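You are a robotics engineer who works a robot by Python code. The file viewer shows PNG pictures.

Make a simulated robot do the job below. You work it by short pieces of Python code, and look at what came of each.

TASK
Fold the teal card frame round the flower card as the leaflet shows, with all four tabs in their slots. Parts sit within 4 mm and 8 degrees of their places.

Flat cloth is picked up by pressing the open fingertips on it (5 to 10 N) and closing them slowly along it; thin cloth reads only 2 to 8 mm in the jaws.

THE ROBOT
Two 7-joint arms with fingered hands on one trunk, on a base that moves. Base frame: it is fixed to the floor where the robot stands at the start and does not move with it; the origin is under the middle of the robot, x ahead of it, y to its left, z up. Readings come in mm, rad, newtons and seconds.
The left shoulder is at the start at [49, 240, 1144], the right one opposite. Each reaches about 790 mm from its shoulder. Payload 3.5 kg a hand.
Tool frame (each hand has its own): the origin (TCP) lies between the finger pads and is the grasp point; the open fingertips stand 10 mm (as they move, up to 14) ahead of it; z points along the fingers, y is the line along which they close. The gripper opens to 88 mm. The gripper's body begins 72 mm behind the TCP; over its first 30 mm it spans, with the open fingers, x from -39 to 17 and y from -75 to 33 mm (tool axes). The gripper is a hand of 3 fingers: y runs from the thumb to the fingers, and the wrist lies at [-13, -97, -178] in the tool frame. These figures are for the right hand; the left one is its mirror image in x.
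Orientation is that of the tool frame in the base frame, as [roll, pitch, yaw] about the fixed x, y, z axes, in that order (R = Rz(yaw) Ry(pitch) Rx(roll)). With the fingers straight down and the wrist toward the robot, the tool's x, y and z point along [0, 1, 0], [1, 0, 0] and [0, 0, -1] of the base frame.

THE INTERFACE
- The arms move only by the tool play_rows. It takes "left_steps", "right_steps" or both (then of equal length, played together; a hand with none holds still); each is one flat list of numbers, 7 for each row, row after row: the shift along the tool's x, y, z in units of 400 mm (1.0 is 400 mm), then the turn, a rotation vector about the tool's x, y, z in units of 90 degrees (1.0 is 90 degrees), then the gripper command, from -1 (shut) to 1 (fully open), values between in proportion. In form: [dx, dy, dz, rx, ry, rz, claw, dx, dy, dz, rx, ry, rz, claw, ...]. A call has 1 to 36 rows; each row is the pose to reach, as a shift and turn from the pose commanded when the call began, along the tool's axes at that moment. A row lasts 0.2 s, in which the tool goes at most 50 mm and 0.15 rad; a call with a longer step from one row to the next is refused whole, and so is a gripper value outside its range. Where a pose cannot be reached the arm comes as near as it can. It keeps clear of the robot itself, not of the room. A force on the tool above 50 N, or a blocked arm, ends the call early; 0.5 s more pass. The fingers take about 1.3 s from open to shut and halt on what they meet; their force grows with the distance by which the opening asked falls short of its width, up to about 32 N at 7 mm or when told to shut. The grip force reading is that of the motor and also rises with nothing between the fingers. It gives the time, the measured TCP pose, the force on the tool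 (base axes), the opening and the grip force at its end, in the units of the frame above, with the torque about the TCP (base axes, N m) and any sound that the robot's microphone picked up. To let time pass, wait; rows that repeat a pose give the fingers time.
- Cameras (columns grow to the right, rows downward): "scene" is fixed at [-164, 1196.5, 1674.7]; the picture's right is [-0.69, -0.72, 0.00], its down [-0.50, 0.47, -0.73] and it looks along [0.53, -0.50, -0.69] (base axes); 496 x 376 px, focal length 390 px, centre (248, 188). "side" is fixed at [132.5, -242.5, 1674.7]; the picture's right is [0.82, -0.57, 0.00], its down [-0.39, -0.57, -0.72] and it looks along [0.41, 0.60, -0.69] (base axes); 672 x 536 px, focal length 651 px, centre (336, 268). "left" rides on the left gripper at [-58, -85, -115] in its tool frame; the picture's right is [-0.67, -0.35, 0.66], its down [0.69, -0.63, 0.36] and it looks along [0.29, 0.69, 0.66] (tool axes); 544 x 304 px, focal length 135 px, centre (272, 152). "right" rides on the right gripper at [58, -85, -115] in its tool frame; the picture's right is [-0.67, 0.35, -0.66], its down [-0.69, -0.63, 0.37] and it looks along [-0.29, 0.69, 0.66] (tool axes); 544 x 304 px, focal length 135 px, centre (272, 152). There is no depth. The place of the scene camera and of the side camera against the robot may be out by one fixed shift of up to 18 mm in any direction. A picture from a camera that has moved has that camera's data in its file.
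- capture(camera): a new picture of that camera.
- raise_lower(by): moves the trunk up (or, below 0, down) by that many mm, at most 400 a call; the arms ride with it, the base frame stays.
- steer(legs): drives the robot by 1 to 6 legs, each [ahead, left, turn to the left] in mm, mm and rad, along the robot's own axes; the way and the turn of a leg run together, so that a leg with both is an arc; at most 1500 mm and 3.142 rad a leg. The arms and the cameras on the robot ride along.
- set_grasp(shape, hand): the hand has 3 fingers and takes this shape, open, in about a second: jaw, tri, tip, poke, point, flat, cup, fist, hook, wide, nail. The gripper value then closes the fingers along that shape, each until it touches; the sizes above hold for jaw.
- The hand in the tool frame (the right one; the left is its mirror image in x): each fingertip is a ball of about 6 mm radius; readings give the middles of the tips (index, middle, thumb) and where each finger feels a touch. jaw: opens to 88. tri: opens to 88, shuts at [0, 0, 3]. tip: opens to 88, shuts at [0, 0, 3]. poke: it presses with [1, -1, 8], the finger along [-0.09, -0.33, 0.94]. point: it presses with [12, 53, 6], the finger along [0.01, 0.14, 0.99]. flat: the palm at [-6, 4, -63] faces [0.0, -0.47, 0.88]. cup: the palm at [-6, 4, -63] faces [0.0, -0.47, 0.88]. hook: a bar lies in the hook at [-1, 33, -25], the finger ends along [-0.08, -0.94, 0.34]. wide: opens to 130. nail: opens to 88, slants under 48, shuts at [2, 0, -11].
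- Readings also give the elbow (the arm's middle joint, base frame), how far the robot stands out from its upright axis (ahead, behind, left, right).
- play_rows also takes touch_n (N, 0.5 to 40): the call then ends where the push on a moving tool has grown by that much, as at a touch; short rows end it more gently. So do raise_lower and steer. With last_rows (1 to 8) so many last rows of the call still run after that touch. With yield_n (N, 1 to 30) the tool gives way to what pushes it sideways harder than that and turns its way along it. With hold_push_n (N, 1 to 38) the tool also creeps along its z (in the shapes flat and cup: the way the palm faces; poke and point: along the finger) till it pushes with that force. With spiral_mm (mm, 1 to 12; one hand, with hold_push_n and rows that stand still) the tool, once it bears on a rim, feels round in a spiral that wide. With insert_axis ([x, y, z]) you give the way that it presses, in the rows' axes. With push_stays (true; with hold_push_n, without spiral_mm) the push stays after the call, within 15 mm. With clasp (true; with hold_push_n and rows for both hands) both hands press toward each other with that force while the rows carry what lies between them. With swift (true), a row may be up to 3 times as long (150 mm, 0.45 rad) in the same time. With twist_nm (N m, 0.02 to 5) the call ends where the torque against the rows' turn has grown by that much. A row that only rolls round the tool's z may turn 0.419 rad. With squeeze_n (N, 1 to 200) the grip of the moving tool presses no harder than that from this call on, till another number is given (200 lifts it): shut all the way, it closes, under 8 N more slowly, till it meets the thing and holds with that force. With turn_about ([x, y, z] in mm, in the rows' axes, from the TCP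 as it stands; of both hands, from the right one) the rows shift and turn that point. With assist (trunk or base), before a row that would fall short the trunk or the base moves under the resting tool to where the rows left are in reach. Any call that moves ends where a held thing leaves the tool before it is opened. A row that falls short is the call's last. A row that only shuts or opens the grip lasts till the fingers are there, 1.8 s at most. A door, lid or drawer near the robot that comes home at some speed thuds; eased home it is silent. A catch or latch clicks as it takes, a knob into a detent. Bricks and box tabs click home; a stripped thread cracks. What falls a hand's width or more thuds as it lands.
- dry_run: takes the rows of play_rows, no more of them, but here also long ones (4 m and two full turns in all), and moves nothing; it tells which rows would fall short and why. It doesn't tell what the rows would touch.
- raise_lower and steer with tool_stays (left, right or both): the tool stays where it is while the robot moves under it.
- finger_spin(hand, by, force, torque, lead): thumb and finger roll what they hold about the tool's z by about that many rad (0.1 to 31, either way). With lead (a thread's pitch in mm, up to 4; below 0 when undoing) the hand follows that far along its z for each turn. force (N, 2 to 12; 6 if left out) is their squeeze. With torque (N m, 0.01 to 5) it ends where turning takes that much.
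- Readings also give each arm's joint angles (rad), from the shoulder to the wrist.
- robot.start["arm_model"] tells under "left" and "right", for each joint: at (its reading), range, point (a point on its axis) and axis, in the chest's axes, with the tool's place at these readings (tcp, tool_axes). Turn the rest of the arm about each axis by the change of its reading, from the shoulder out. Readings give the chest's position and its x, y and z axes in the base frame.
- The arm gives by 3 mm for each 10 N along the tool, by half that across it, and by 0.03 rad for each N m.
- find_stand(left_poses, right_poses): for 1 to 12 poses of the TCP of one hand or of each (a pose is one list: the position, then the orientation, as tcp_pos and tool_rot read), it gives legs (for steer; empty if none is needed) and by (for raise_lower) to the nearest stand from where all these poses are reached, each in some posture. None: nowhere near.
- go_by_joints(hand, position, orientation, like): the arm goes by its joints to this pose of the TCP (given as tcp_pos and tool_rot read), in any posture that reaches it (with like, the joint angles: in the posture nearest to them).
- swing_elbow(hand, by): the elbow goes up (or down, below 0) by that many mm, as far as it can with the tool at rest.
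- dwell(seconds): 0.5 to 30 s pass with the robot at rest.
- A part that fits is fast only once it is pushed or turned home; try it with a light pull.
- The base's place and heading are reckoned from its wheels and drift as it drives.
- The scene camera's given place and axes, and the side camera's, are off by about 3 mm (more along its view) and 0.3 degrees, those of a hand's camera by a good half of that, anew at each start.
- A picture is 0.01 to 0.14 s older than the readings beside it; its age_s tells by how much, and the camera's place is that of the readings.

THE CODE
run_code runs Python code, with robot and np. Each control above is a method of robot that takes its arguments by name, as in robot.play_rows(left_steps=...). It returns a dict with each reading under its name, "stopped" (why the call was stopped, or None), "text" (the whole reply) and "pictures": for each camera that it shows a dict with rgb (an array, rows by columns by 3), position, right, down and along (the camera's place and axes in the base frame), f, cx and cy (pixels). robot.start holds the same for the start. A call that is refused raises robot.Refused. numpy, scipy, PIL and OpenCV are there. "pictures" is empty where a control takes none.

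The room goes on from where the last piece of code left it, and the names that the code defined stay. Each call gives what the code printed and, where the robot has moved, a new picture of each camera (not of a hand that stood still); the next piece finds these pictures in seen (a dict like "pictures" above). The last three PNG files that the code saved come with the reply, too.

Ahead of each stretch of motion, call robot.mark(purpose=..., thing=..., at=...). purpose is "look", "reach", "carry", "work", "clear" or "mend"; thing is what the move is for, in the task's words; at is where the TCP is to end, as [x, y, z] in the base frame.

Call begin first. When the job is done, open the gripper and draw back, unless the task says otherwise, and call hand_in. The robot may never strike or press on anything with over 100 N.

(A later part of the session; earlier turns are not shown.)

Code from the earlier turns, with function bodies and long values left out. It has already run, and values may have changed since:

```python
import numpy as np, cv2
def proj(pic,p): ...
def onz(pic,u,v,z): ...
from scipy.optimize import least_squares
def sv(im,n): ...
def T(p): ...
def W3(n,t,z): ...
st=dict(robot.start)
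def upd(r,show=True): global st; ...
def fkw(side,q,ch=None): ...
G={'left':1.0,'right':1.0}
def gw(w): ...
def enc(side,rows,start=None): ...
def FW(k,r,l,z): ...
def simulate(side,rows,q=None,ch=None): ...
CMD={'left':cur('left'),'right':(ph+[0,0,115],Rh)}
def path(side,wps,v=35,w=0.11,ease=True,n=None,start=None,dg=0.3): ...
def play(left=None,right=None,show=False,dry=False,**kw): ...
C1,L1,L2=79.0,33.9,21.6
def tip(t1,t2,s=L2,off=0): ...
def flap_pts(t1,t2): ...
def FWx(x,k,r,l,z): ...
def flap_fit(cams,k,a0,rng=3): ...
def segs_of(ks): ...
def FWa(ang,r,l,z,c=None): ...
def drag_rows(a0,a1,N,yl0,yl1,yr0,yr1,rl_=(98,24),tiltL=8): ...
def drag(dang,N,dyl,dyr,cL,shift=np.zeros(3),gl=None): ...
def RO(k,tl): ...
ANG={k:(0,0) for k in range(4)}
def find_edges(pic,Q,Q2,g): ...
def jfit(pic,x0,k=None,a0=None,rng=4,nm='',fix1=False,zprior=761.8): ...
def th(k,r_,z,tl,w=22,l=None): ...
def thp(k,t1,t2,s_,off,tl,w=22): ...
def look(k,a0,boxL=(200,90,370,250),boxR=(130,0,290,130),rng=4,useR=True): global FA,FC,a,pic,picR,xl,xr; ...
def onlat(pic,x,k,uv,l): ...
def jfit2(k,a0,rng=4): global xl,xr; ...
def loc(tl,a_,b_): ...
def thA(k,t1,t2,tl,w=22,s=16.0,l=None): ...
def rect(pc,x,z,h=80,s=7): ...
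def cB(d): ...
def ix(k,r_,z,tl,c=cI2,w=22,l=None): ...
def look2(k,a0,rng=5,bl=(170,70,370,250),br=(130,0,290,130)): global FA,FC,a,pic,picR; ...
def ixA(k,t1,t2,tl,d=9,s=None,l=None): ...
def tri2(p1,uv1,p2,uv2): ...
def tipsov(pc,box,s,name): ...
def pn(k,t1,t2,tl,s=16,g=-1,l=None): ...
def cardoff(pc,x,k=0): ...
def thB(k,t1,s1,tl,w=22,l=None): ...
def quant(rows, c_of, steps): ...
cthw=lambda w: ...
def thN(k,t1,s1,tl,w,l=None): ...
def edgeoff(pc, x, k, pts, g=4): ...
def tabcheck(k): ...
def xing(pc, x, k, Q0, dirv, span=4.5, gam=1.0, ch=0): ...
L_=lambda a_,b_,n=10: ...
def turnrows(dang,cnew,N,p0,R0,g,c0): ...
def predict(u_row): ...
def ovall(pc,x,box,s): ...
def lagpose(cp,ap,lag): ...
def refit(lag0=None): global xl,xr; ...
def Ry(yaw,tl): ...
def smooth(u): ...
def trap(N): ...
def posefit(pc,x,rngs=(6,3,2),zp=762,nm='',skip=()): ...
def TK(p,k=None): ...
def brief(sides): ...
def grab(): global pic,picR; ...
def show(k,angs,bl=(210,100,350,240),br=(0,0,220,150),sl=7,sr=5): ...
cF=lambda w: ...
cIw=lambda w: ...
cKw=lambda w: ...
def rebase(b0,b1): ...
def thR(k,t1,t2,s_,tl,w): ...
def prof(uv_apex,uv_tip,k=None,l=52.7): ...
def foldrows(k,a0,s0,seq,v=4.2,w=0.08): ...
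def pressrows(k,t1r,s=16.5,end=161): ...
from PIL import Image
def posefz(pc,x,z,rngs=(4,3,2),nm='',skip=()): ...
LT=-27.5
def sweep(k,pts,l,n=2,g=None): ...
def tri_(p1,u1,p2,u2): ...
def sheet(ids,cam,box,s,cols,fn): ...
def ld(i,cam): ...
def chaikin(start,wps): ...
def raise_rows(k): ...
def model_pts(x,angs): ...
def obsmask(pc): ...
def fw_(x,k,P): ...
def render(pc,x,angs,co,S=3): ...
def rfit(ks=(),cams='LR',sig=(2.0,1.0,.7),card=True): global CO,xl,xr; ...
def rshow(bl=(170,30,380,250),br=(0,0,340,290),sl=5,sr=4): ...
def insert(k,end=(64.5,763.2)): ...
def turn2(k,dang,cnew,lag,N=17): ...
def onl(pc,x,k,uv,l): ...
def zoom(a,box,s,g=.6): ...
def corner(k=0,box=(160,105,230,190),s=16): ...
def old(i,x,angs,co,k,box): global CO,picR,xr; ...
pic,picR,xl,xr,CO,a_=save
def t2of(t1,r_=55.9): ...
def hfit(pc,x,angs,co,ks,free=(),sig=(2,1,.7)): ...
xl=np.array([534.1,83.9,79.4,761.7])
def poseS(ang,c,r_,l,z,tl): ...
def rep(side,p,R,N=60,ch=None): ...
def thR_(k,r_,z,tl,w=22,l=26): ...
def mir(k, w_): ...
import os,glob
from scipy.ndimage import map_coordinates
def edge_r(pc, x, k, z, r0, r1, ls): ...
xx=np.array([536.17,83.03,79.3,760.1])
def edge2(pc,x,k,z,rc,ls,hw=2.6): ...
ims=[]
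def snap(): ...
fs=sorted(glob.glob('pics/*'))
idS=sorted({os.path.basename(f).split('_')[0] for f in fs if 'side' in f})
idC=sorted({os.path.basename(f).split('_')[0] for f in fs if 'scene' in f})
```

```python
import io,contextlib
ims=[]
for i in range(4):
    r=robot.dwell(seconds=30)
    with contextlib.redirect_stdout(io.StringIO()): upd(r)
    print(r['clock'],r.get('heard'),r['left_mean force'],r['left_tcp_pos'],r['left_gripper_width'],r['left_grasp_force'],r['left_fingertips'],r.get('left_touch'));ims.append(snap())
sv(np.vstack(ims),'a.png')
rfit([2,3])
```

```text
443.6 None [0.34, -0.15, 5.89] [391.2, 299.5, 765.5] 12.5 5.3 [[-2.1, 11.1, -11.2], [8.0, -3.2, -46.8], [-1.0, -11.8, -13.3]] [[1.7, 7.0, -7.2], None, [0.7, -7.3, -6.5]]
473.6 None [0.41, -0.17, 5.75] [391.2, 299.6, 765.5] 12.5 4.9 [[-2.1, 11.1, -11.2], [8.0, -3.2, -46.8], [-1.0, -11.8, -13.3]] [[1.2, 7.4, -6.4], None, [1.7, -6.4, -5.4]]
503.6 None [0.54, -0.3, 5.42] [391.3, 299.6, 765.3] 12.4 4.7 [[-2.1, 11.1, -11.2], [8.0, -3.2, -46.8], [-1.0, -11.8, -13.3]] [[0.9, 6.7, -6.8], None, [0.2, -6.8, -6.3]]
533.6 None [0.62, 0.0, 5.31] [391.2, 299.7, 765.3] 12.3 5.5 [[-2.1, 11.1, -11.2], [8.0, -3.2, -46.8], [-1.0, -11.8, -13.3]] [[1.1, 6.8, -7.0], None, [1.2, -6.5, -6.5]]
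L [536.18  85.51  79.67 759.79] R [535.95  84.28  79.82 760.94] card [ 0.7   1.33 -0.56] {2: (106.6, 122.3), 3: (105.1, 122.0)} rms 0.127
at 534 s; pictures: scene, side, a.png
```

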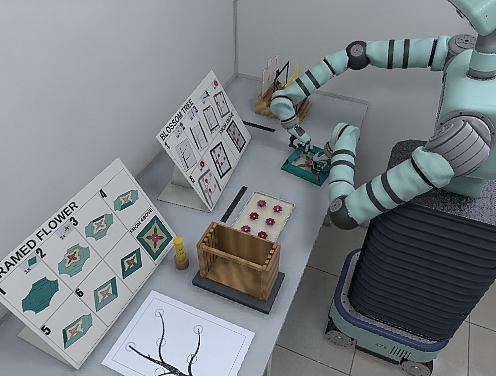

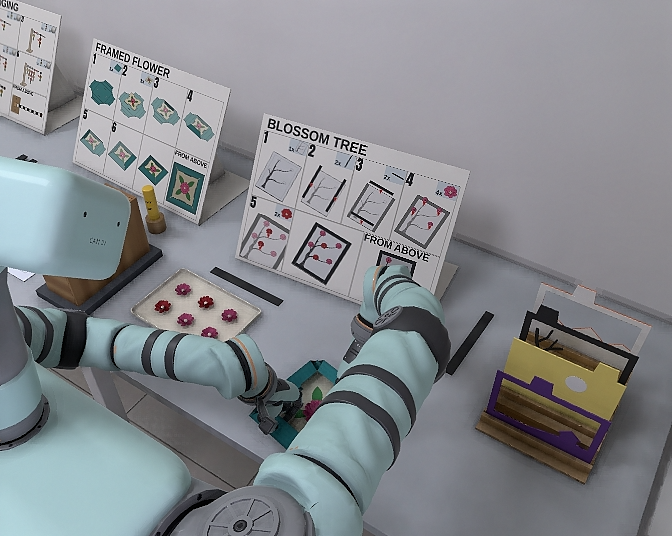

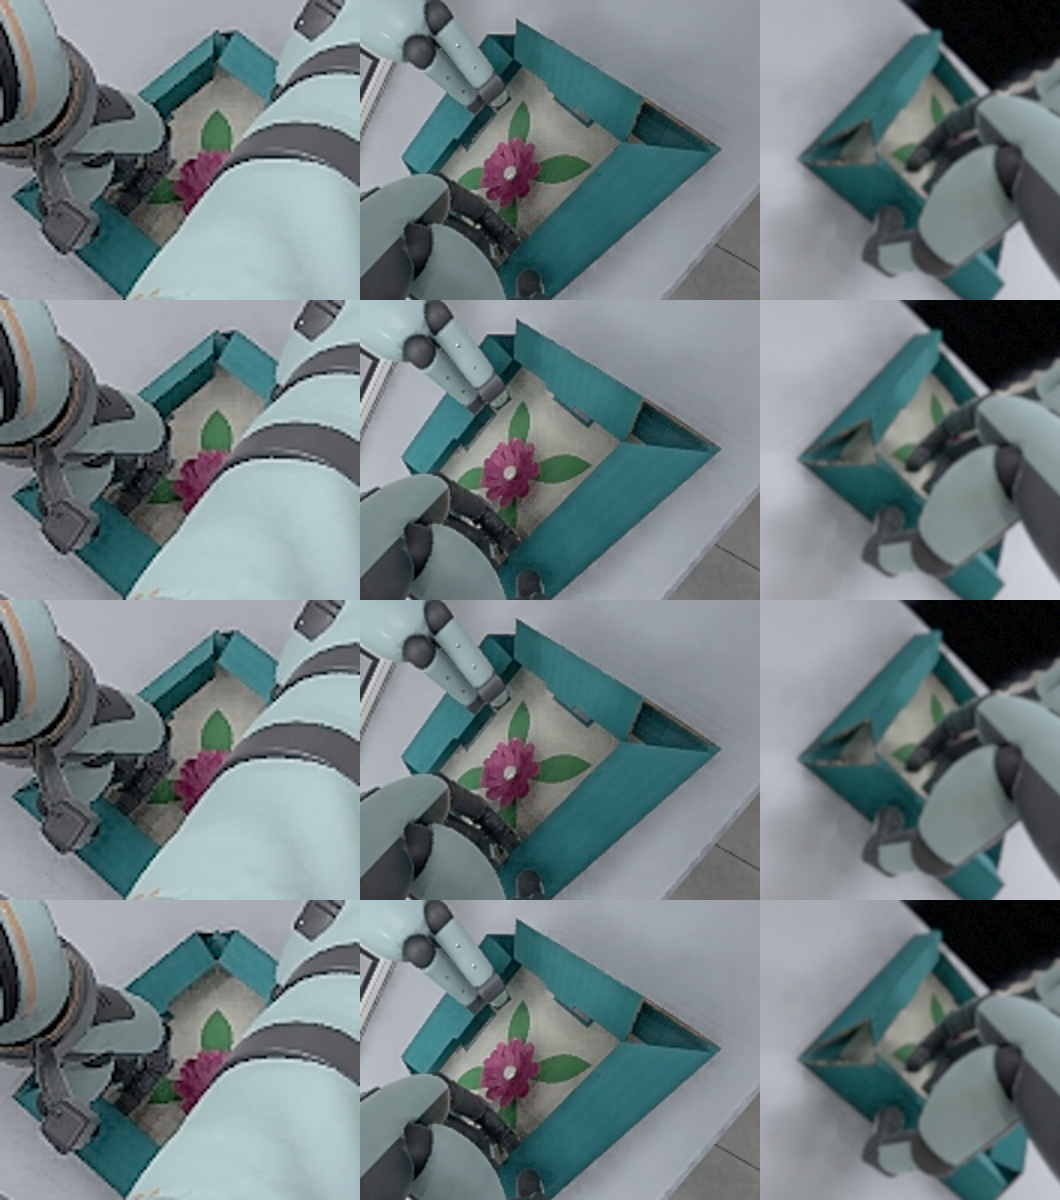

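```python
fs=sorted(glob.glob('pics/*'));idS=sorted({os.path.basename(f).split('_')[0] for f in fs if 'side' in f});print(idS[-22:])
sel=[i for i in idS if int(i)>=613]
from scipy.special import erf
# flap 0 profile in the side picture, along the picture's normal to the ridge
pa=np.array([270+130/6,350+190/6]);pb=np.array([270+282/6,350+65/6]);u_=(pb-pa)/np.linalg.norm(pb-pa);n_=np.array([-u_[1],u_[0]])
res_=[]
import matplotlib;matplotlib.use('Agg');import matplotlib.pyplot as plt
plt.figure(figsize=(12,8))
for i in sel:
    im=np.array(Image.open('pics/%s_side.png'%i).convert('RGB')).astype(float)
    yy,xx_=np.mgrid[350:410,275:330];d=np.stack([xx_-pa[0],yy-pa[1]],-1);s_=d@u_;t_=d@n_
    m=(s_>7)&(s_<23)&(t_>-5)&(t_<18)
    t1=t_[m];g=im[350:410,275:330,1][m];rr=im[350:410,275:330,0][m]
    def mod(x):
        B=np.stack([np.ones_like(t1)]+[erf((t1-x[j])/x[3]) for j in range(3)],1)
        return np.r_[B@np.linalg.lstsq(B,g,rcond=None)[0]-g,B@np.linalg.lstsq(B,rr,rcond=None)[0]-rr]
    o=least_squares(mod,[0,4.3,10,.7]);print(i,o.x.round(3),(o.x[1]-o.x[0]).round(3),(o.x[2]-o.x[0]).round(3),o.fun.std().round(1))
    if i in (sel[-8],sel[-4]): plt.plot(t1,g,'.')
plt.savefig('a.png')
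```

```text
['624', '628', '632', '636', '640', '643', '647', '651', '655', '657', '662', '666', '667', '672', '677', '682', '686', '688', '693', '698', '703', '707']
Traceback (most recent call last):
  File "code219", line 7, in <module>
    import matplotlib;matplotlib.use('Agg');import matplotlib.pyplot as plt
    ^^^^^^^^^^^^^^^^^
ModuleNotFoundError: No module named 'matplotlib'
at 534 s; pictures: none, as the robot has not moved
```

```python
for i in sel:
    im=np.array(Image.open('pics/%s_side.png'%i).convert('RGB')).astype(float)
    yy,xx_=np.mgrid[350:410,275:330];d=np.stack([xx_-pa[0],yy-pa[1]],-1);s_=d@u_;t_=d@n_
    m=(s_>7)&(s_<23)&(t_>-5)&(t_<16)
    t1=t_[m];g=im[350:410,275:330,1][m];rr=im[350:410,275:330,0][m]
    def mod(x):
        B=np.stack([np.ones_like(t1)]+[erf((t1-x[j])/x[3]) for j in range(3)],1)
        return np.r_[B@np.linalg.lstsq(B,g,rcond=None)[0]-g,B@np.linalg.lstsq(B,rr,rcond=None)[0]-rr]
    o=least_squares(mod,[0,4.3,10,.7]);print(i,np.array2string(o.x,precision=3),(o.x[1]-o.x[0]).round(3),(o.x[2]-o.x[0]).round(3),o.fun.std().round(1))
sheet(['613','636','655','667','672','682','688','693','698','703'],'side',(280,350,335,400),7,5,'a.png')
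S_=ld('698','side')
for nm,an in [('135,135',(135,135)),('134,135',(134,135)),('135,133',(135,133)),('135,137',(135,137))]:
    P3=fw_(xl,0,[(79,-35,760.2),(tip(*an,0)[0],-35,tip(*an,0)[1]),(tip(*an)[0],-35,tip(*an)[1])]);tt_=(proj(S_,P3)-pa)@n_;print(nm,np.array2string(tt_-tt_[0],precision=3))
```

```text
613 [ 0.155  5.902 12.338  0.273] 5.747 12.183 10.7
619 [ 0.332  6.151 12.531  0.293] 5.819 12.198 9.6
624 [-0.616  5.192 11.515  0.221] 5.808 12.131 9.3
628 [-0.616  5.189 11.513  0.209] 5.805 12.128 9.4
632 [-0.949  4.911 11.217  0.225] 5.86 12.165 9.3
636 [-0.95   4.905 11.205  0.24 ] 5.856 12.155 8.9
640 [-0.948  4.907 11.185  0.247] 5.855 12.133 8.9
643 [-0.948  4.907 11.183  0.247] 5.855 12.131 8.9
647 [-0.948  4.907 11.192  0.247] 5.855 12.14 8.4
651 [-0.949  4.905 11.159  0.232] 5.854 12.107 8.2
655 [-0.949  4.898 11.173  0.241] 5.847 12.122 8.3
657 [-0.948  4.901 11.175  0.241] 5.849 12.123 8.3
662 [-1.076  4.663 11.093  0.267] 5.739 12.168 8.5
666 [-1.122  4.627 11.004  0.238] 5.749 12.126 8.4
667 [-1.123  4.624 11.011  0.237] 5.747 12.134 8.5
672 [-1.264  4.537 10.876  0.211] 5.801 12.141 8.5
677 [-1.246  4.534 10.875  0.224] 5.78 12.121 8.8
682 [-1.146  4.541 10.942  0.257] 5.687 12.088 8.2
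686 [-1.147  4.536 10.942  0.258] 5.683 12.088 8.4
688 [-1.402  4.218 10.681  0.216] 5.621 12.084 8.2
693 [-1.433  4.091 10.623  0.221] 5.524 12.056 8.1
698 [-1.425  4.06  10.641  0.2  ] 5.485 12.067 8.0
703 [-12.741   7.493  13.365   3.105] 20.234 26.106 6.1
707 [-13.398   7.522  13.371   3.131] 20.92 26.769 6.2
135,135 [ 0.     5.19  11.365]
134,135 [ 0.     4.854 11.225]
135,133 [ 0.     5.19  11.745]
135,137 [ 0.     5.19  10.979]
at 534 s; pictures: a.png
```

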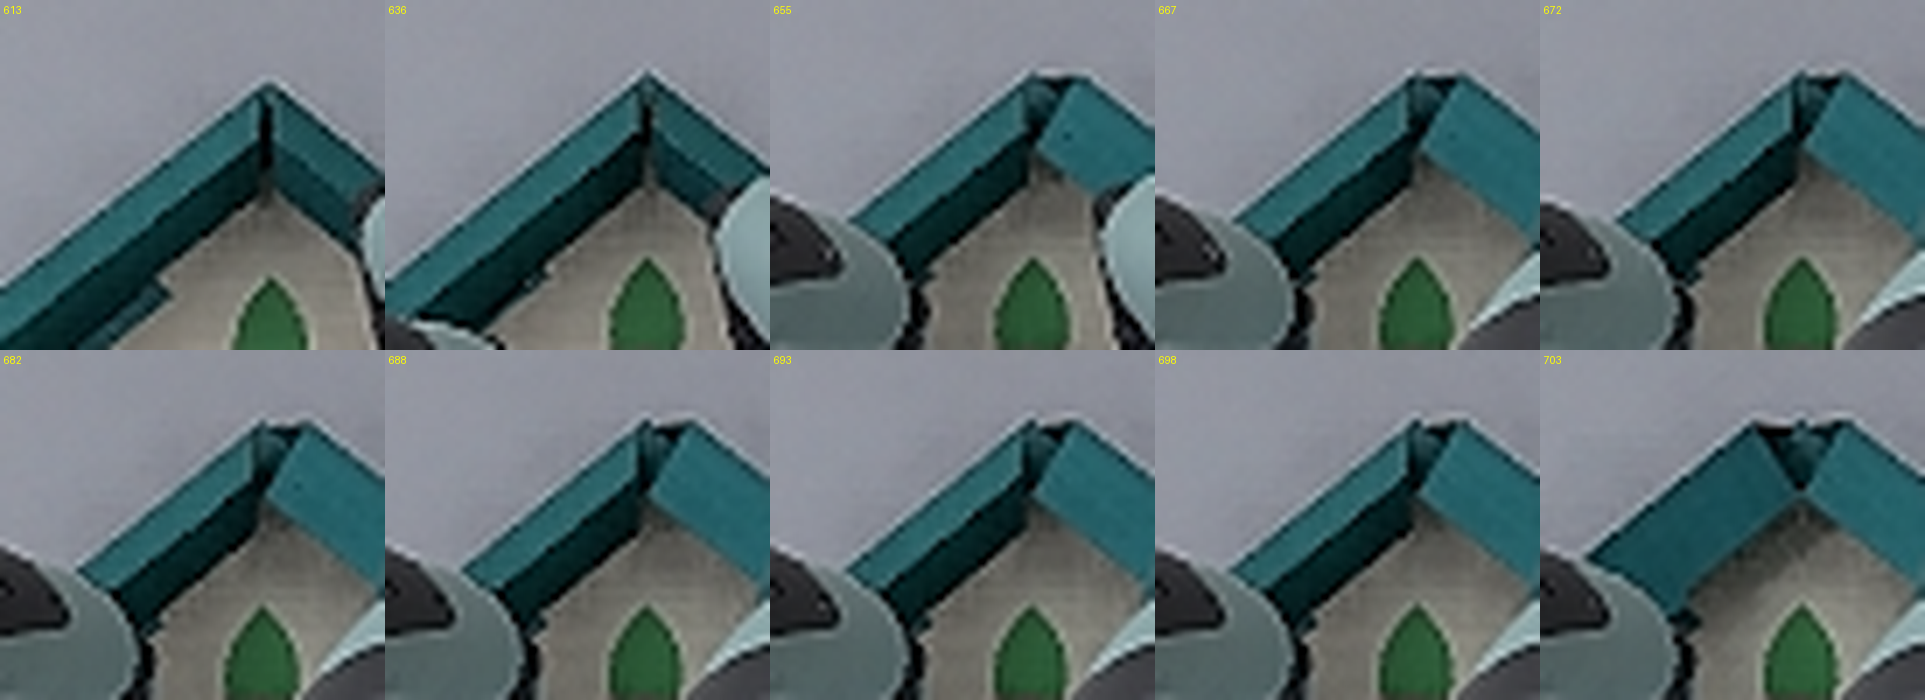

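```python
ANG[0]=(106,120);rfit([0,2,3],sig=(2.5,1.2,.7));rshow()
def sweep2(k,p0,pts,g,l=-27.5,n=2):
    Rs=RO(k,14);rows=[]
    for r_,z_ in pts:
        p1=FW(k,r_,l,z_)
        for i in range(n): rows.append((p0+(p1-p0)*(i+1)/n,Rs,g))
        p0=p1
    return rows
def tuck(side,k,l=-26):
    seq=[(106,25.8,6,22),(112,25.5,7,22),(122,25.5,8,22)]
    rows=quant(path(side,[thB(k,*s_,l=l)[0] for s_ in seq],v=3.5,w=0.06,ease=False),cthw,[26,22])
    for s_ in [(124,21,9.5,17.5),(126.5,21.8,11,13.5),(129,22.6,12.5,10.2),(131,23.3,14,10.2)]:
        w_=thN(k,*s_,l=l)[0];rows+=[w_,w_]
    rows=rows[:-1]
    return rows+sweep2(k,rows[-1][0],[(60.3,771.3),(62.6,768.3),(63.2,766.3)],gw(10.2),l-1.5)
brief(['left','right'])
```

```text
L [536.18  85.45  79.65 759.81] R [535.24  84.5   79.77 759.04] card [ 0.78  1.25 -0.56] {0: (107.1, 120.0), 2: (106.7, 121.4), 3: (105.3, 120.9)} rms 0.07
left TK [-64.1  27.5 765.3] dev [0.6 0.3 2.5] F [ 0.6 -0.2  4.9] Fm [ 0.6 -0.1  5.3] w 12.3 gf 5.5 elb [346. 417. 919.] q [0.763, 0.374, -1.045, 1.904, 1.019, -1.995, 1.78]
   tips [[-2.1, 11.1, -11.2], [8.0, -3.2, -46.8], [-1.0, -11.8, -13.3]] -> idx [-50.7  25.4 773.5] th [-72.4  26.5 781.1]
right TK [ 65.7 -27.3 772.4] dev [ 1.6  0.2 -1.2] F [-0.4 -0.9  0.2] Fm [ 0. -0. -0.] w 26.5 gf 0.0 elb [ 469.  -91. 1118.] q [1.627, 0.307, -2.086, 0.817, -1.059, 1.606, 0.209]
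   tips [[1.5, 18.4, -10.8], [-7.6, -3.1, -40.4], [1.0, -19.9, -10.8]] -> idx [ 46.4 -28.9 781.5] th [ 84.5 -28.3 785. ]
at 534 s; pictures: a.png, b.png
```

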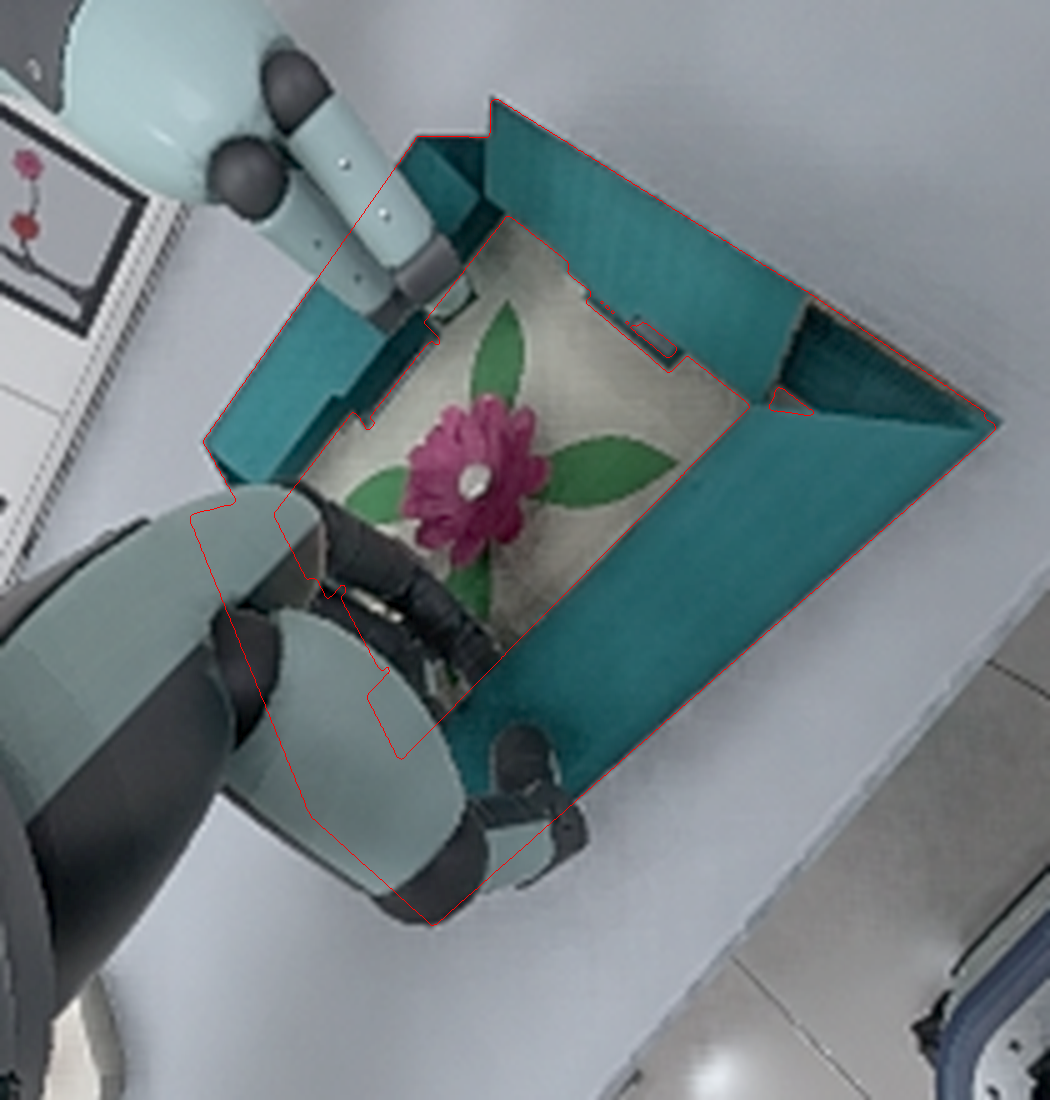

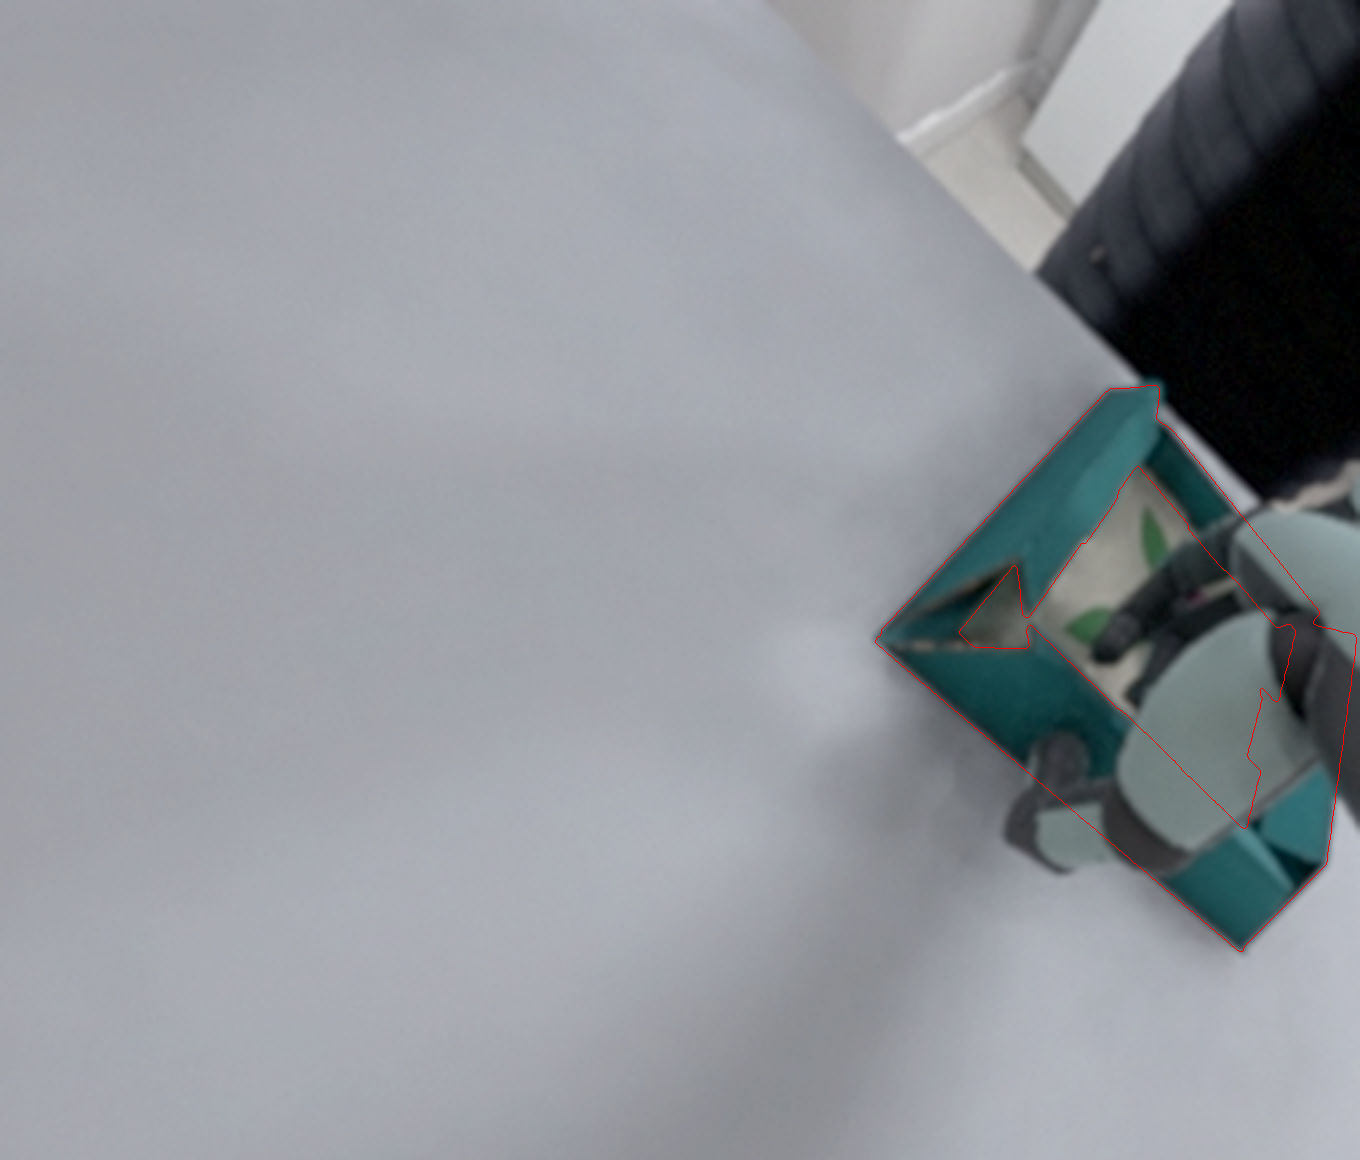

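```python
FC=np.array([535.7,84.9]);FA=79.7;K=3
rows=tuck('right',3);print(len(rows))
robot.mark(purpose='mend',thing='far tab of the teal card frame into its slot',at=FW(3,64,LT,762).round(1).tolist())
st.pop('heard',None)
r=play(right=rows,squeeze_n=6)
print(r.get('heard'),r['stopped'])
grab();ANG[3]=(128,132);rfit([0,2,3]);sv(zoom(pic['rgb'],(190,40,330,150),8),'a.png');sv(zoom(picR['rgb'],(190,90,340,220),7),'b.png')
```

```text
16
t 537.3 stopped: None {'left_touch': [[-0.4, 7.0, -6.9], None, [0.2, -7.1, -6.0]], 'right_touch': [[-0.4, 6.2, -7.1], None, [-1.0, -6.2, -5.1]], "right joints allow a turn about the tool's z of": [2.967, -1.745], 'heard': 'click'}
right TK [ 62.8 -27.8 765.8] dev [-0.4 -0.3 -0.5] F [-0.1 -1.   3. ] Fm  w 10.2 gf 1.1 elb [ 476. -107. 1141.] q [1.679, 0.379, -2.086, 1.061, -1.098, 1.314, 0.461]
   tips [[1.9, 11.9, -11.3], [-7.2, -2.7, -44.3], [1.5, -10.9, -11.8]] -> idx [ 48.6 -29.7 773.9] th [ 70.5 -29.2 779.9]
   left touch at [[-56.1, 26.9, 770.4], '-', [-70.0, 27.6, 772.9]]
   right touch at [[55.1, -27.4, 771.2], '-', [67.6, -26.8, 772.3]]
click None
L [535.87  85.67  79.6  759.87] R [536.27  86.11  79.57 759.73] card [ 0.35 -1.68 -1.5 ] {0: (106.3, 120.0), 2: (106.2, 121.2), 3: (133.9, 144.4)} rms 0.062
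at 537 s; pictures: scene, right, side, a.png, b.png
```

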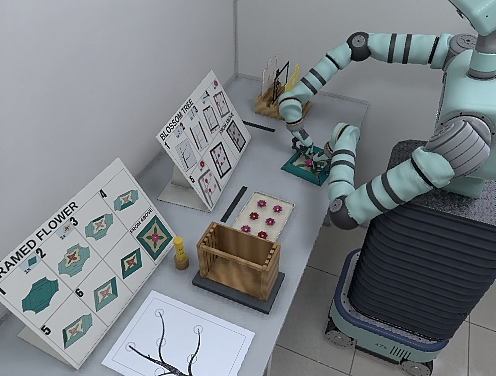

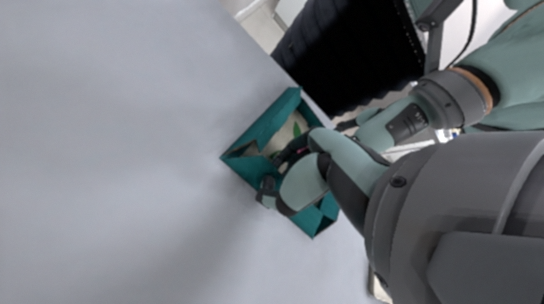

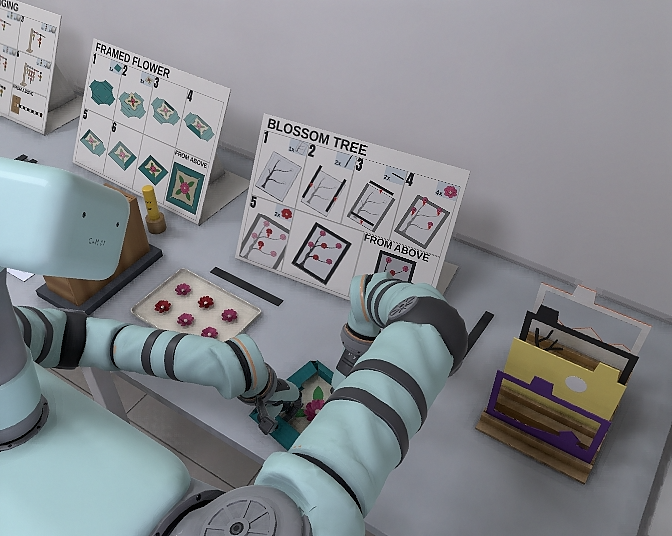

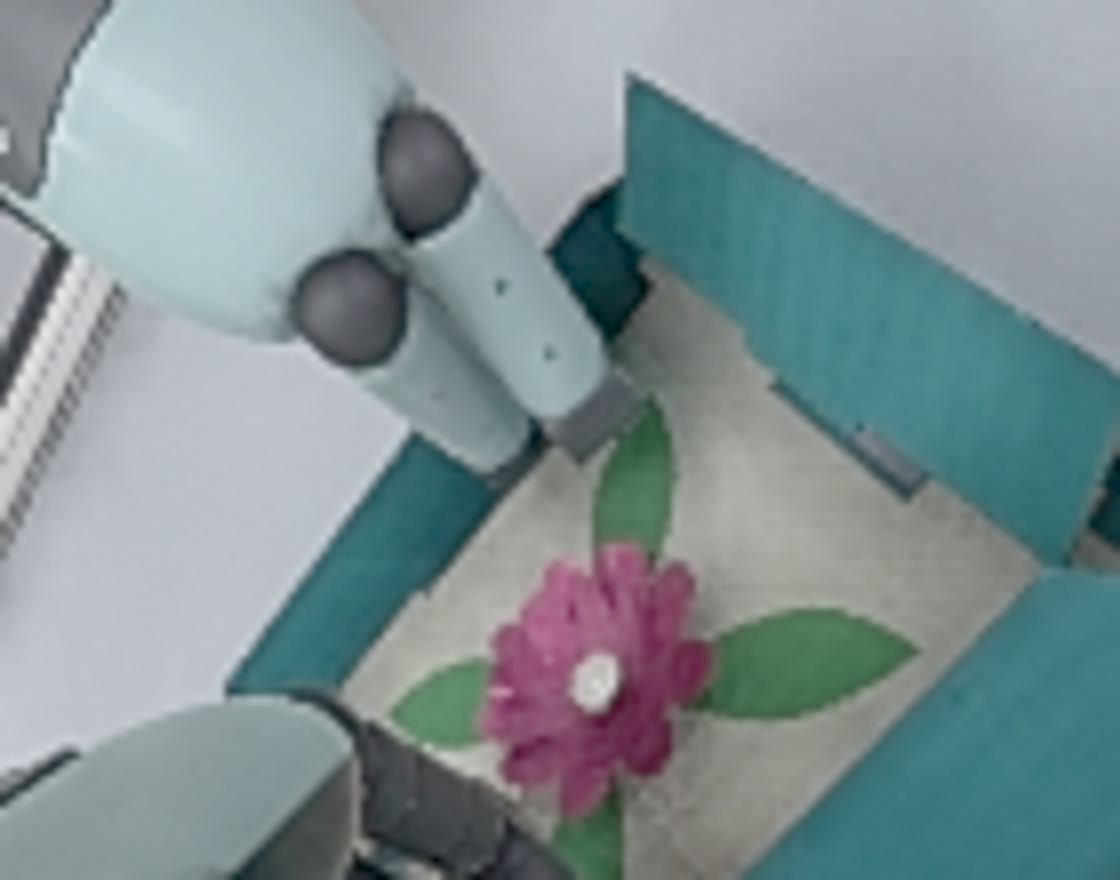

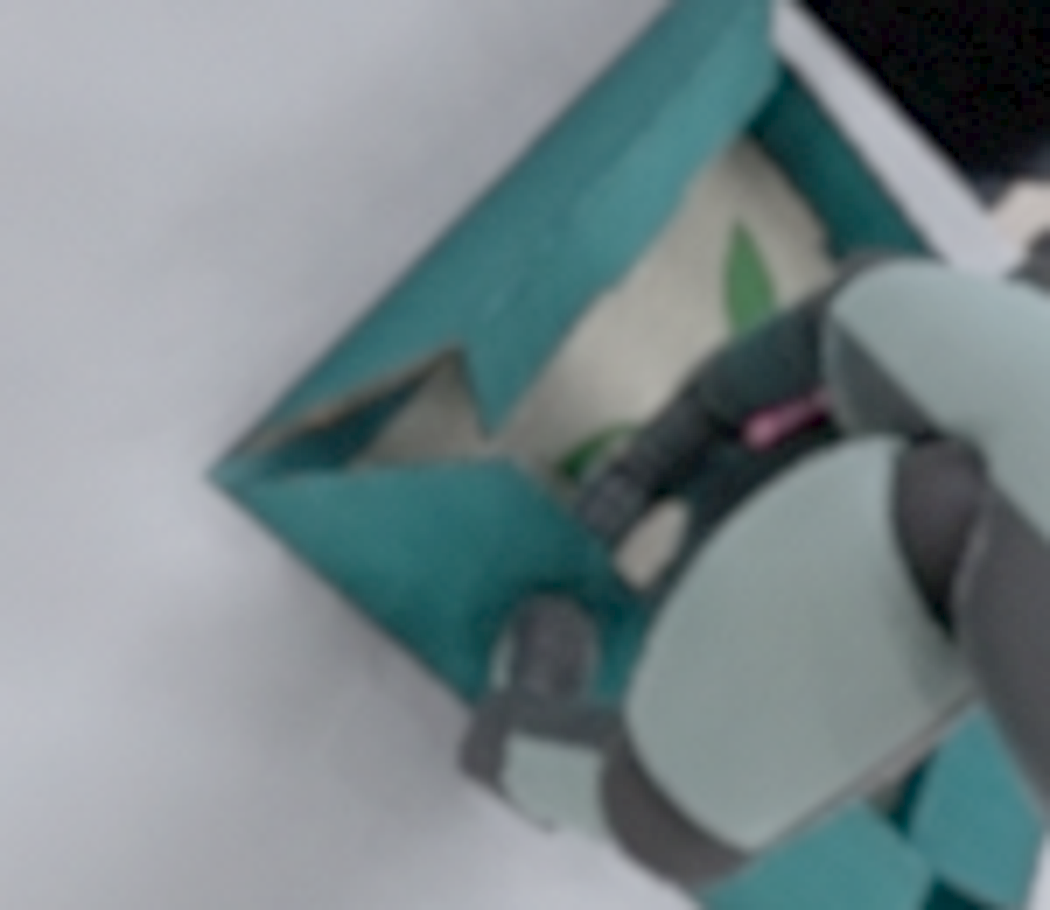

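```python
fs=sorted(glob.glob('pics/*'));idL=sorted({os.path.basename(f).split('_')[0] for f in fs if 'left' in f});print(idL[-6:])
def flower(pc):
    im=pc['rgb'].astype(float);m=np.clip((im[...,0]-im[...,1]-12)/25,0,1);uv=proj(pc,np.array([W3(FC[0],FC[1],770)]))[0]
    yy,xx_=np.mgrid[:im.shape[0],:im.shape[1]];m*=np.hypot(xx_-uv[0],yy-uv[1])<24
    c=np.array([(m*xx_).sum(),(m*yy).sum()])/m.sum();return c,T(onz(pc,c[0],c[1],768) if onz.__code__.co_argcount==4 else onz(pc,c,768))
for i in ['660','664']+idL[-4:]:
    print(i,*flower(ld(i,'left')))
s=12;box=(205,60,290,135);im=zoom(pic['rgb'],box,s)
for an,col in [((135,136),(255,0,0)),((134,144),(255,255,0))]:
    for s_ in (0,L2):
        a=tip(*an,s_,-.8)
        for l_ in np.arange(-50,51,5.):
            uv=(proj(pic,fw_(xl,3,[(a[0],l_,a[1])]))[0]-box[:2]+.5)*s;cv2.circle(im,tuple(uv.astype(int)),2,col,-1)
sv(im,'a.png')
sv(zoom(ld(idL[-3],'left')['rgb'],box,s),'b.png')
```

```text
['695', '700', '705', '707', '709', '711']
660 [264.82 125.25] [536.01  84.54 768.  ]
664 [264.85 125.36] [536.1   84.64 768.  ]
705 [264.06 124.81] [535.22  84.6  768.  ]
707 [264.07 124.85] [535.17  84.64 768.  ]
709 [263.5  123.65] [537.16  84.21 768.  ]
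711 [263.51 123.63] [537.17  84.18 768.  ]
at 537 s; pictures: a.png, b.png
```

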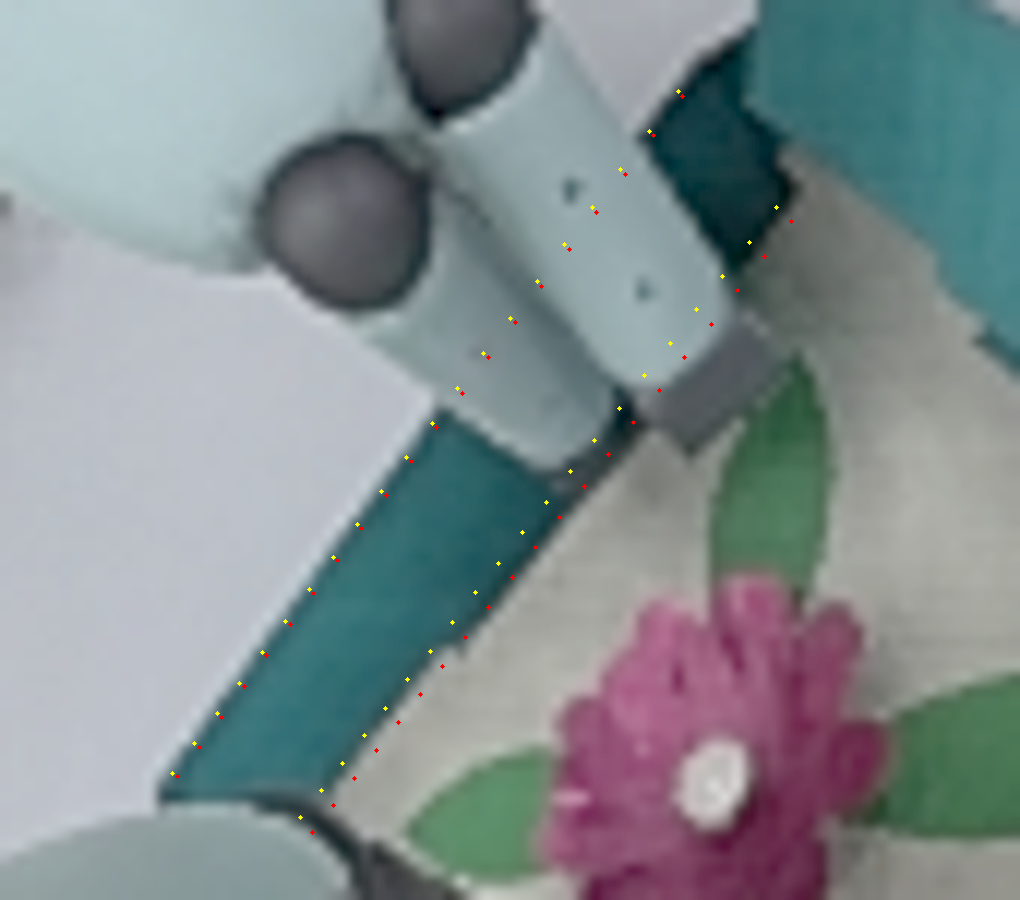

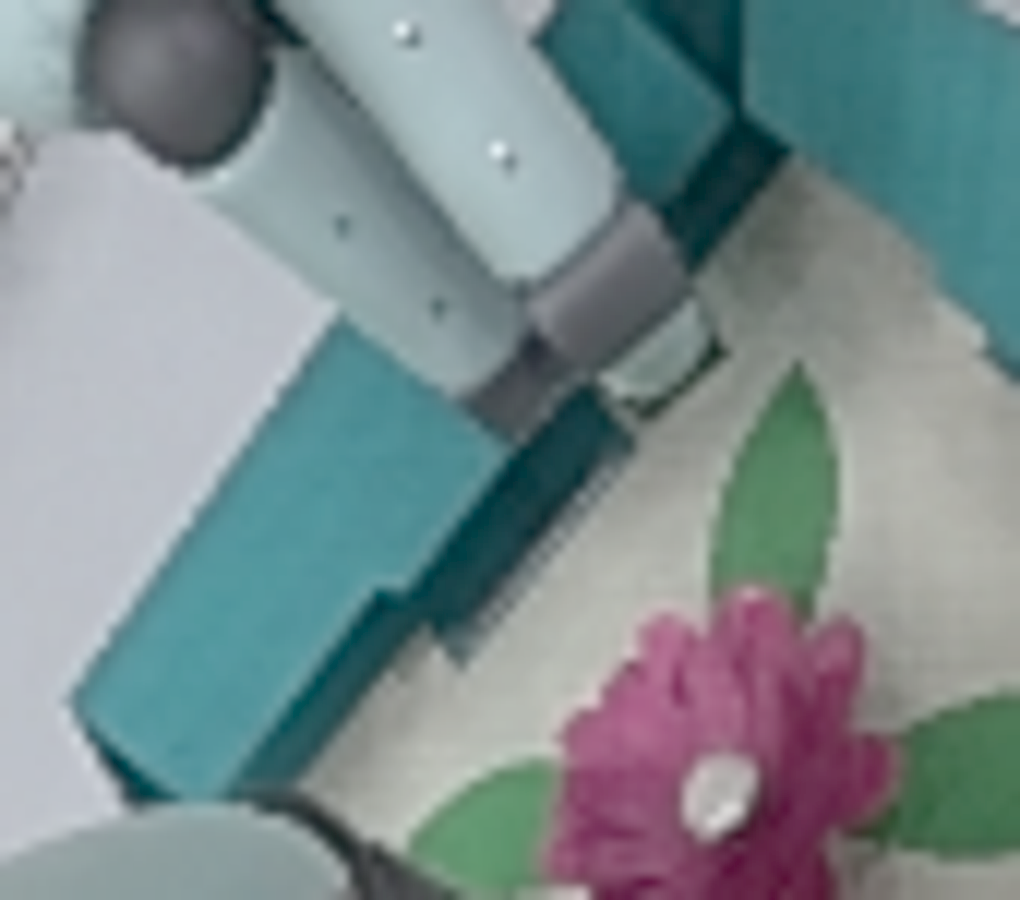

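```python
ANG[3]=(135,138)
def release(side,k,r0,zp,l=-27.5):
    R0=RO(k,14)
    return [(FW(k,r0,l,zp+1.2),R0,gw(16)),(FW(k,r0,l,zp+4.5),R0,gw(21)),(FW(k,r0+.5,l,zp+11),R0,gw(22)),(FW(k,r0+1,l,zp+21),R0,gw(22))]
def transit(side,start,k0,k1):
    w_=thB(k1,98,26,5,26)[0];G0=G[side];G[side]=gw(22)
    km=(k0+k1)/2
    wps=[(start[0]+[0,0,22.],start[1],gw(22)),(FW(km,66,-27.5,810),RO(km,8),gw(26)),(w_[0]+[0,0,34],w_[1],w_[2]),w_]
    rows=quant(path(side,chaikin(start,wps),v=14,w=0.135,start=start[:2]),cthw,[22,26]);G[side]=G0
    return rows
press=sweep2(3,CMD['right'][0],[(63.3,763.4)],gw(10.2),n=3);press+=press[-1:]
rel=release('right',3,63.3,763.4);tr=transit('right',rel[-1],3,2)
for (p,R,g),(q,e) in zip(rel+tr,simulate('right',rel+tr)):
    pp,RR,J,A=fkw('right',q);w_=(g+1)*44
    print(TK(p,3).round(),round(w_),'idx',TK(p+R@np.array([1.5,(w_+12.3)/2,-11.]),3).round(),'th',TK(p+R@np.array([1.5,-(w_+12.3)/2,-11.]),3).round(),q.round(2),round(e,1),T(J[3]).round())
C0_=CMD['right'];G0_=G['right'];CMD['right']=tr[-1][:2];G['right']=tr[-1][2];tk=tuck('right',2);CMD['right']=C0_;G['right']=G0_
d=robot.dry_run(right_steps=enc('right',rel[-1:]+tr+tk[1::2]+[(FW(2,63.3,LT,763),RO(2,14),gw(10.2))],CMD['right']));print(d['text'])
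```

```text
[ 63. -28. 765.] 16 idx [ 47. -29. 772.] th [ 74. -29. 779.] [ 1.66  0.36 -2.08  1.02 -1.09  1.33  0.44] 0.0 [ 474. -104. 1132.]
[ 63. -28. 768.] 21 idx [ 44. -29. 775.] th [ 77. -29. 783.] [ 1.67  0.36 -2.08  1.03 -1.09  1.34  0.45] 0.0 [ 474. -105. 1134.]
[ 64. -28. 774.] 22 idx [ 44. -29. 781.] th [ 78. -29. 789.] [ 1.69  0.37 -2.08  1.04 -1.09  1.34  0.45] 0.0 [ 474. -107. 1140.]
[ 64. -27. 784.] 22 idx [ 45. -29. 791.] th [ 78. -29. 799.] [ 1.71  0.39 -2.08  1.07 -1.09  1.35  0.45] 0.0 [ 475. -109. 1148.]
[ 64. -27. 789.] 22 idx [ 45. -29. 796.] th [ 78. -29. 804.] [ 1.72  0.39 -2.08  1.08 -1.09  1.35  0.46] 0.0 [ 475. -110. 1151.]
[ 64. -28. 798.] 22 idx [ 44. -29. 805.] th [ 78. -30. 813.] [ 1.74  0.41 -2.07  1.11 -1.08  1.35  0.48] 0.0 [ 475. -114. 1159.]
[ 59. -34. 805.] 22 idx [ 39. -33. 812.] th [ 72. -37. 820.] [ 1.74  0.47 -2.06  1.17 -1.05  1.3   0.59] 0.0 [ 475. -129. 1166.]
[ 53. -40. 807.] 22 idx [ 34. -37. 814.] th [ 66. -45. 822.] [ 1.74  0.52 -2.05  1.24 -1.02  1.24  0.72] 0.0 [ 474. -144. 1170.]
[ 47. -47. 808.] 22 idx [ 29. -41. 816.] th [ 60. -54. 822.] [ 1.74  0.58 -2.04  1.3  -0.98  1.17  0.84] 0.0 [ 473. -160. 1173.]
[ 40. -52. 809.] 26 idx [ 21. -43. 816.] th [ 53. -62. 823.] [ 1.73  0.63 -2.04  1.37 -0.95  1.08  0.98] 0.0 [ 470. -175. 1176.]
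[ 33. -57. 809.] 26 idx [ 15. -46. 817.] th [ 46. -68. 823.] [ 1.73  0.68 -2.04  1.44 -0.92  0.99  1.11] 0.0 [ 467. -189. 1180.]
[ 26. -60. 809.] 26 idx [ 10. -47. 817.] th [ 37. -74. 823.] [ 1.73  0.72 -2.04  1.51 -0.89  0.88  1.25] 0.0 [ 463. -202. 1183.]
[ 19. -63. 809.] 26 idx [  5. -48. 818.] th [ 28. -78. 823.] [ 1.73  0.76 -2.06  1.59 -0.87  0.77  1.4 ] 0.0 [ 460. -213. 1188.]
[ 10. -65. 809.] 26 idx [ -1. -48. 818.] th [ 18. -81. 822.] [ 1.75  0.79 -2.09  1.66 -0.84  0.64  1.56] 0.0 [ 456. -221. 1194.]
[  2. -65. 809.] 26 idx [ -8. -47. 818.] th [  8. -82. 822.] [ 1.77  0.81 -2.13  1.74 -0.82  0.5   1.73] 0.0 [ 454. -225. 1201.]
[ -7. -65. 808.] 26 idx [-14. -46. 817.] th [ -3. -82. 821.] [ 1.81  0.81 -2.2   1.81 -0.79  0.34  1.91] 0.0 [ 453. -223. 1211.]
[-16. -64. 806.] 26 idx [-21. -45. 815.] th [-14. -82. 819.] [ 1.86  0.79 -2.28  1.88 -0.75  0.16  2.09] 0.0 [ 454. -214. 1223.]
[-25. -64. 800.] 26 idx [-27. -44. 810.] th [-25. -82. 813.] [ 1.91  0.74 -2.38  1.94 -0.67 -0.02  2.24] 0.0 [ 457. -198. 1231.]
[-27. -64. 788.] 26 idx [-29. -44. 797.] th [-29. -82. 800.] [ 1.89  0.7  -2.4   1.93 -0.63 -0.1   2.28] 0.0 [ 461. -191. 1224.]
[-27. -64. 778.] 26 idx [-29. -44. 788.] th [-29. -82. 791.] [ 1.87  0.69 -2.4   1.91 -0.63 -0.11  2.28] 0.0 [ 463. -190. 1216.]
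[-27. -64. 774.] 26 idx [-29. -44. 783.] th [-29. -82. 786.] [ 1.85  0.69 -2.4   1.9  -0.63 -0.11  2.28] 0.0 [ 463. -189. 1211.]
every row is in reach
right fingertips at the last pose, as now bent (base frame): [[443.0, 231.0, 770.0], [453.0, 228.0, 805.0], [447.0, 211.0, 776.0]]
at 537 s; pictures: scene, side
```

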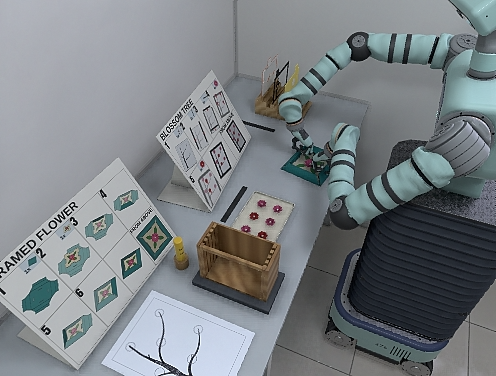

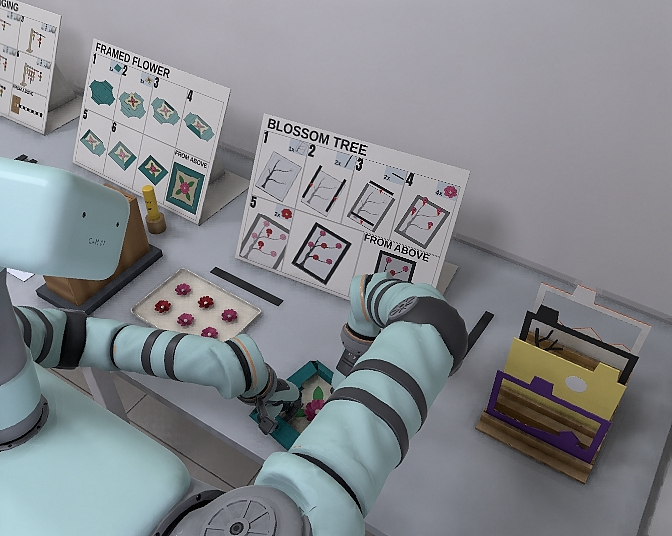

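```python
st.pop('heard',None)
r=play(right=press,squeeze_n=6)
print(r.get('heard'),r['stopped'])
grab();sv(zoom(pic['rgb'],(205,60,290,135),12),'a.png')
```

```text
t 538.2 stopped: None {'left_touch': [[0.8, 6.8, -8.0], None, [1.0, -6.3, -6.7]], 'right_touch': [[0.3, 7.2, -7.5], [-8.0, 1.9, -21.2], [-2.1, -7.3, -5.0]], "right joints allow a turn about the tool's z of": [2.967, -1.745]}
right TK [ 62.4 -27.7 765.6] dev [-0.9 -0.2  2.2] F [-0.5 -0.3  7.1] Fm  w 10.3 gf 1.1 elb [ 473. -108. 1134.] q [1.674, 0.377, -2.086, 1.056, -1.1, 1.312, 0.461]
   tips [[2.3, 11.0, -9.4], [-7.6, -2.5, -41.3], [1.9, -11.8, -11.0]] -> idx [ 49.4 -30.  772. ] th [ 71.1 -29.5 779.2]
   left touch at [[-56.0, 28.0, 771.5], '-', [-69.1, 28.3, 773.4]]
   right touch at [[53.5, -28.0, 771.1], [55.2, -19.7, 785.7], [68.2, -25.5, 772.2]]
None None
at 538 s; pictures: scene, side, a.png
```

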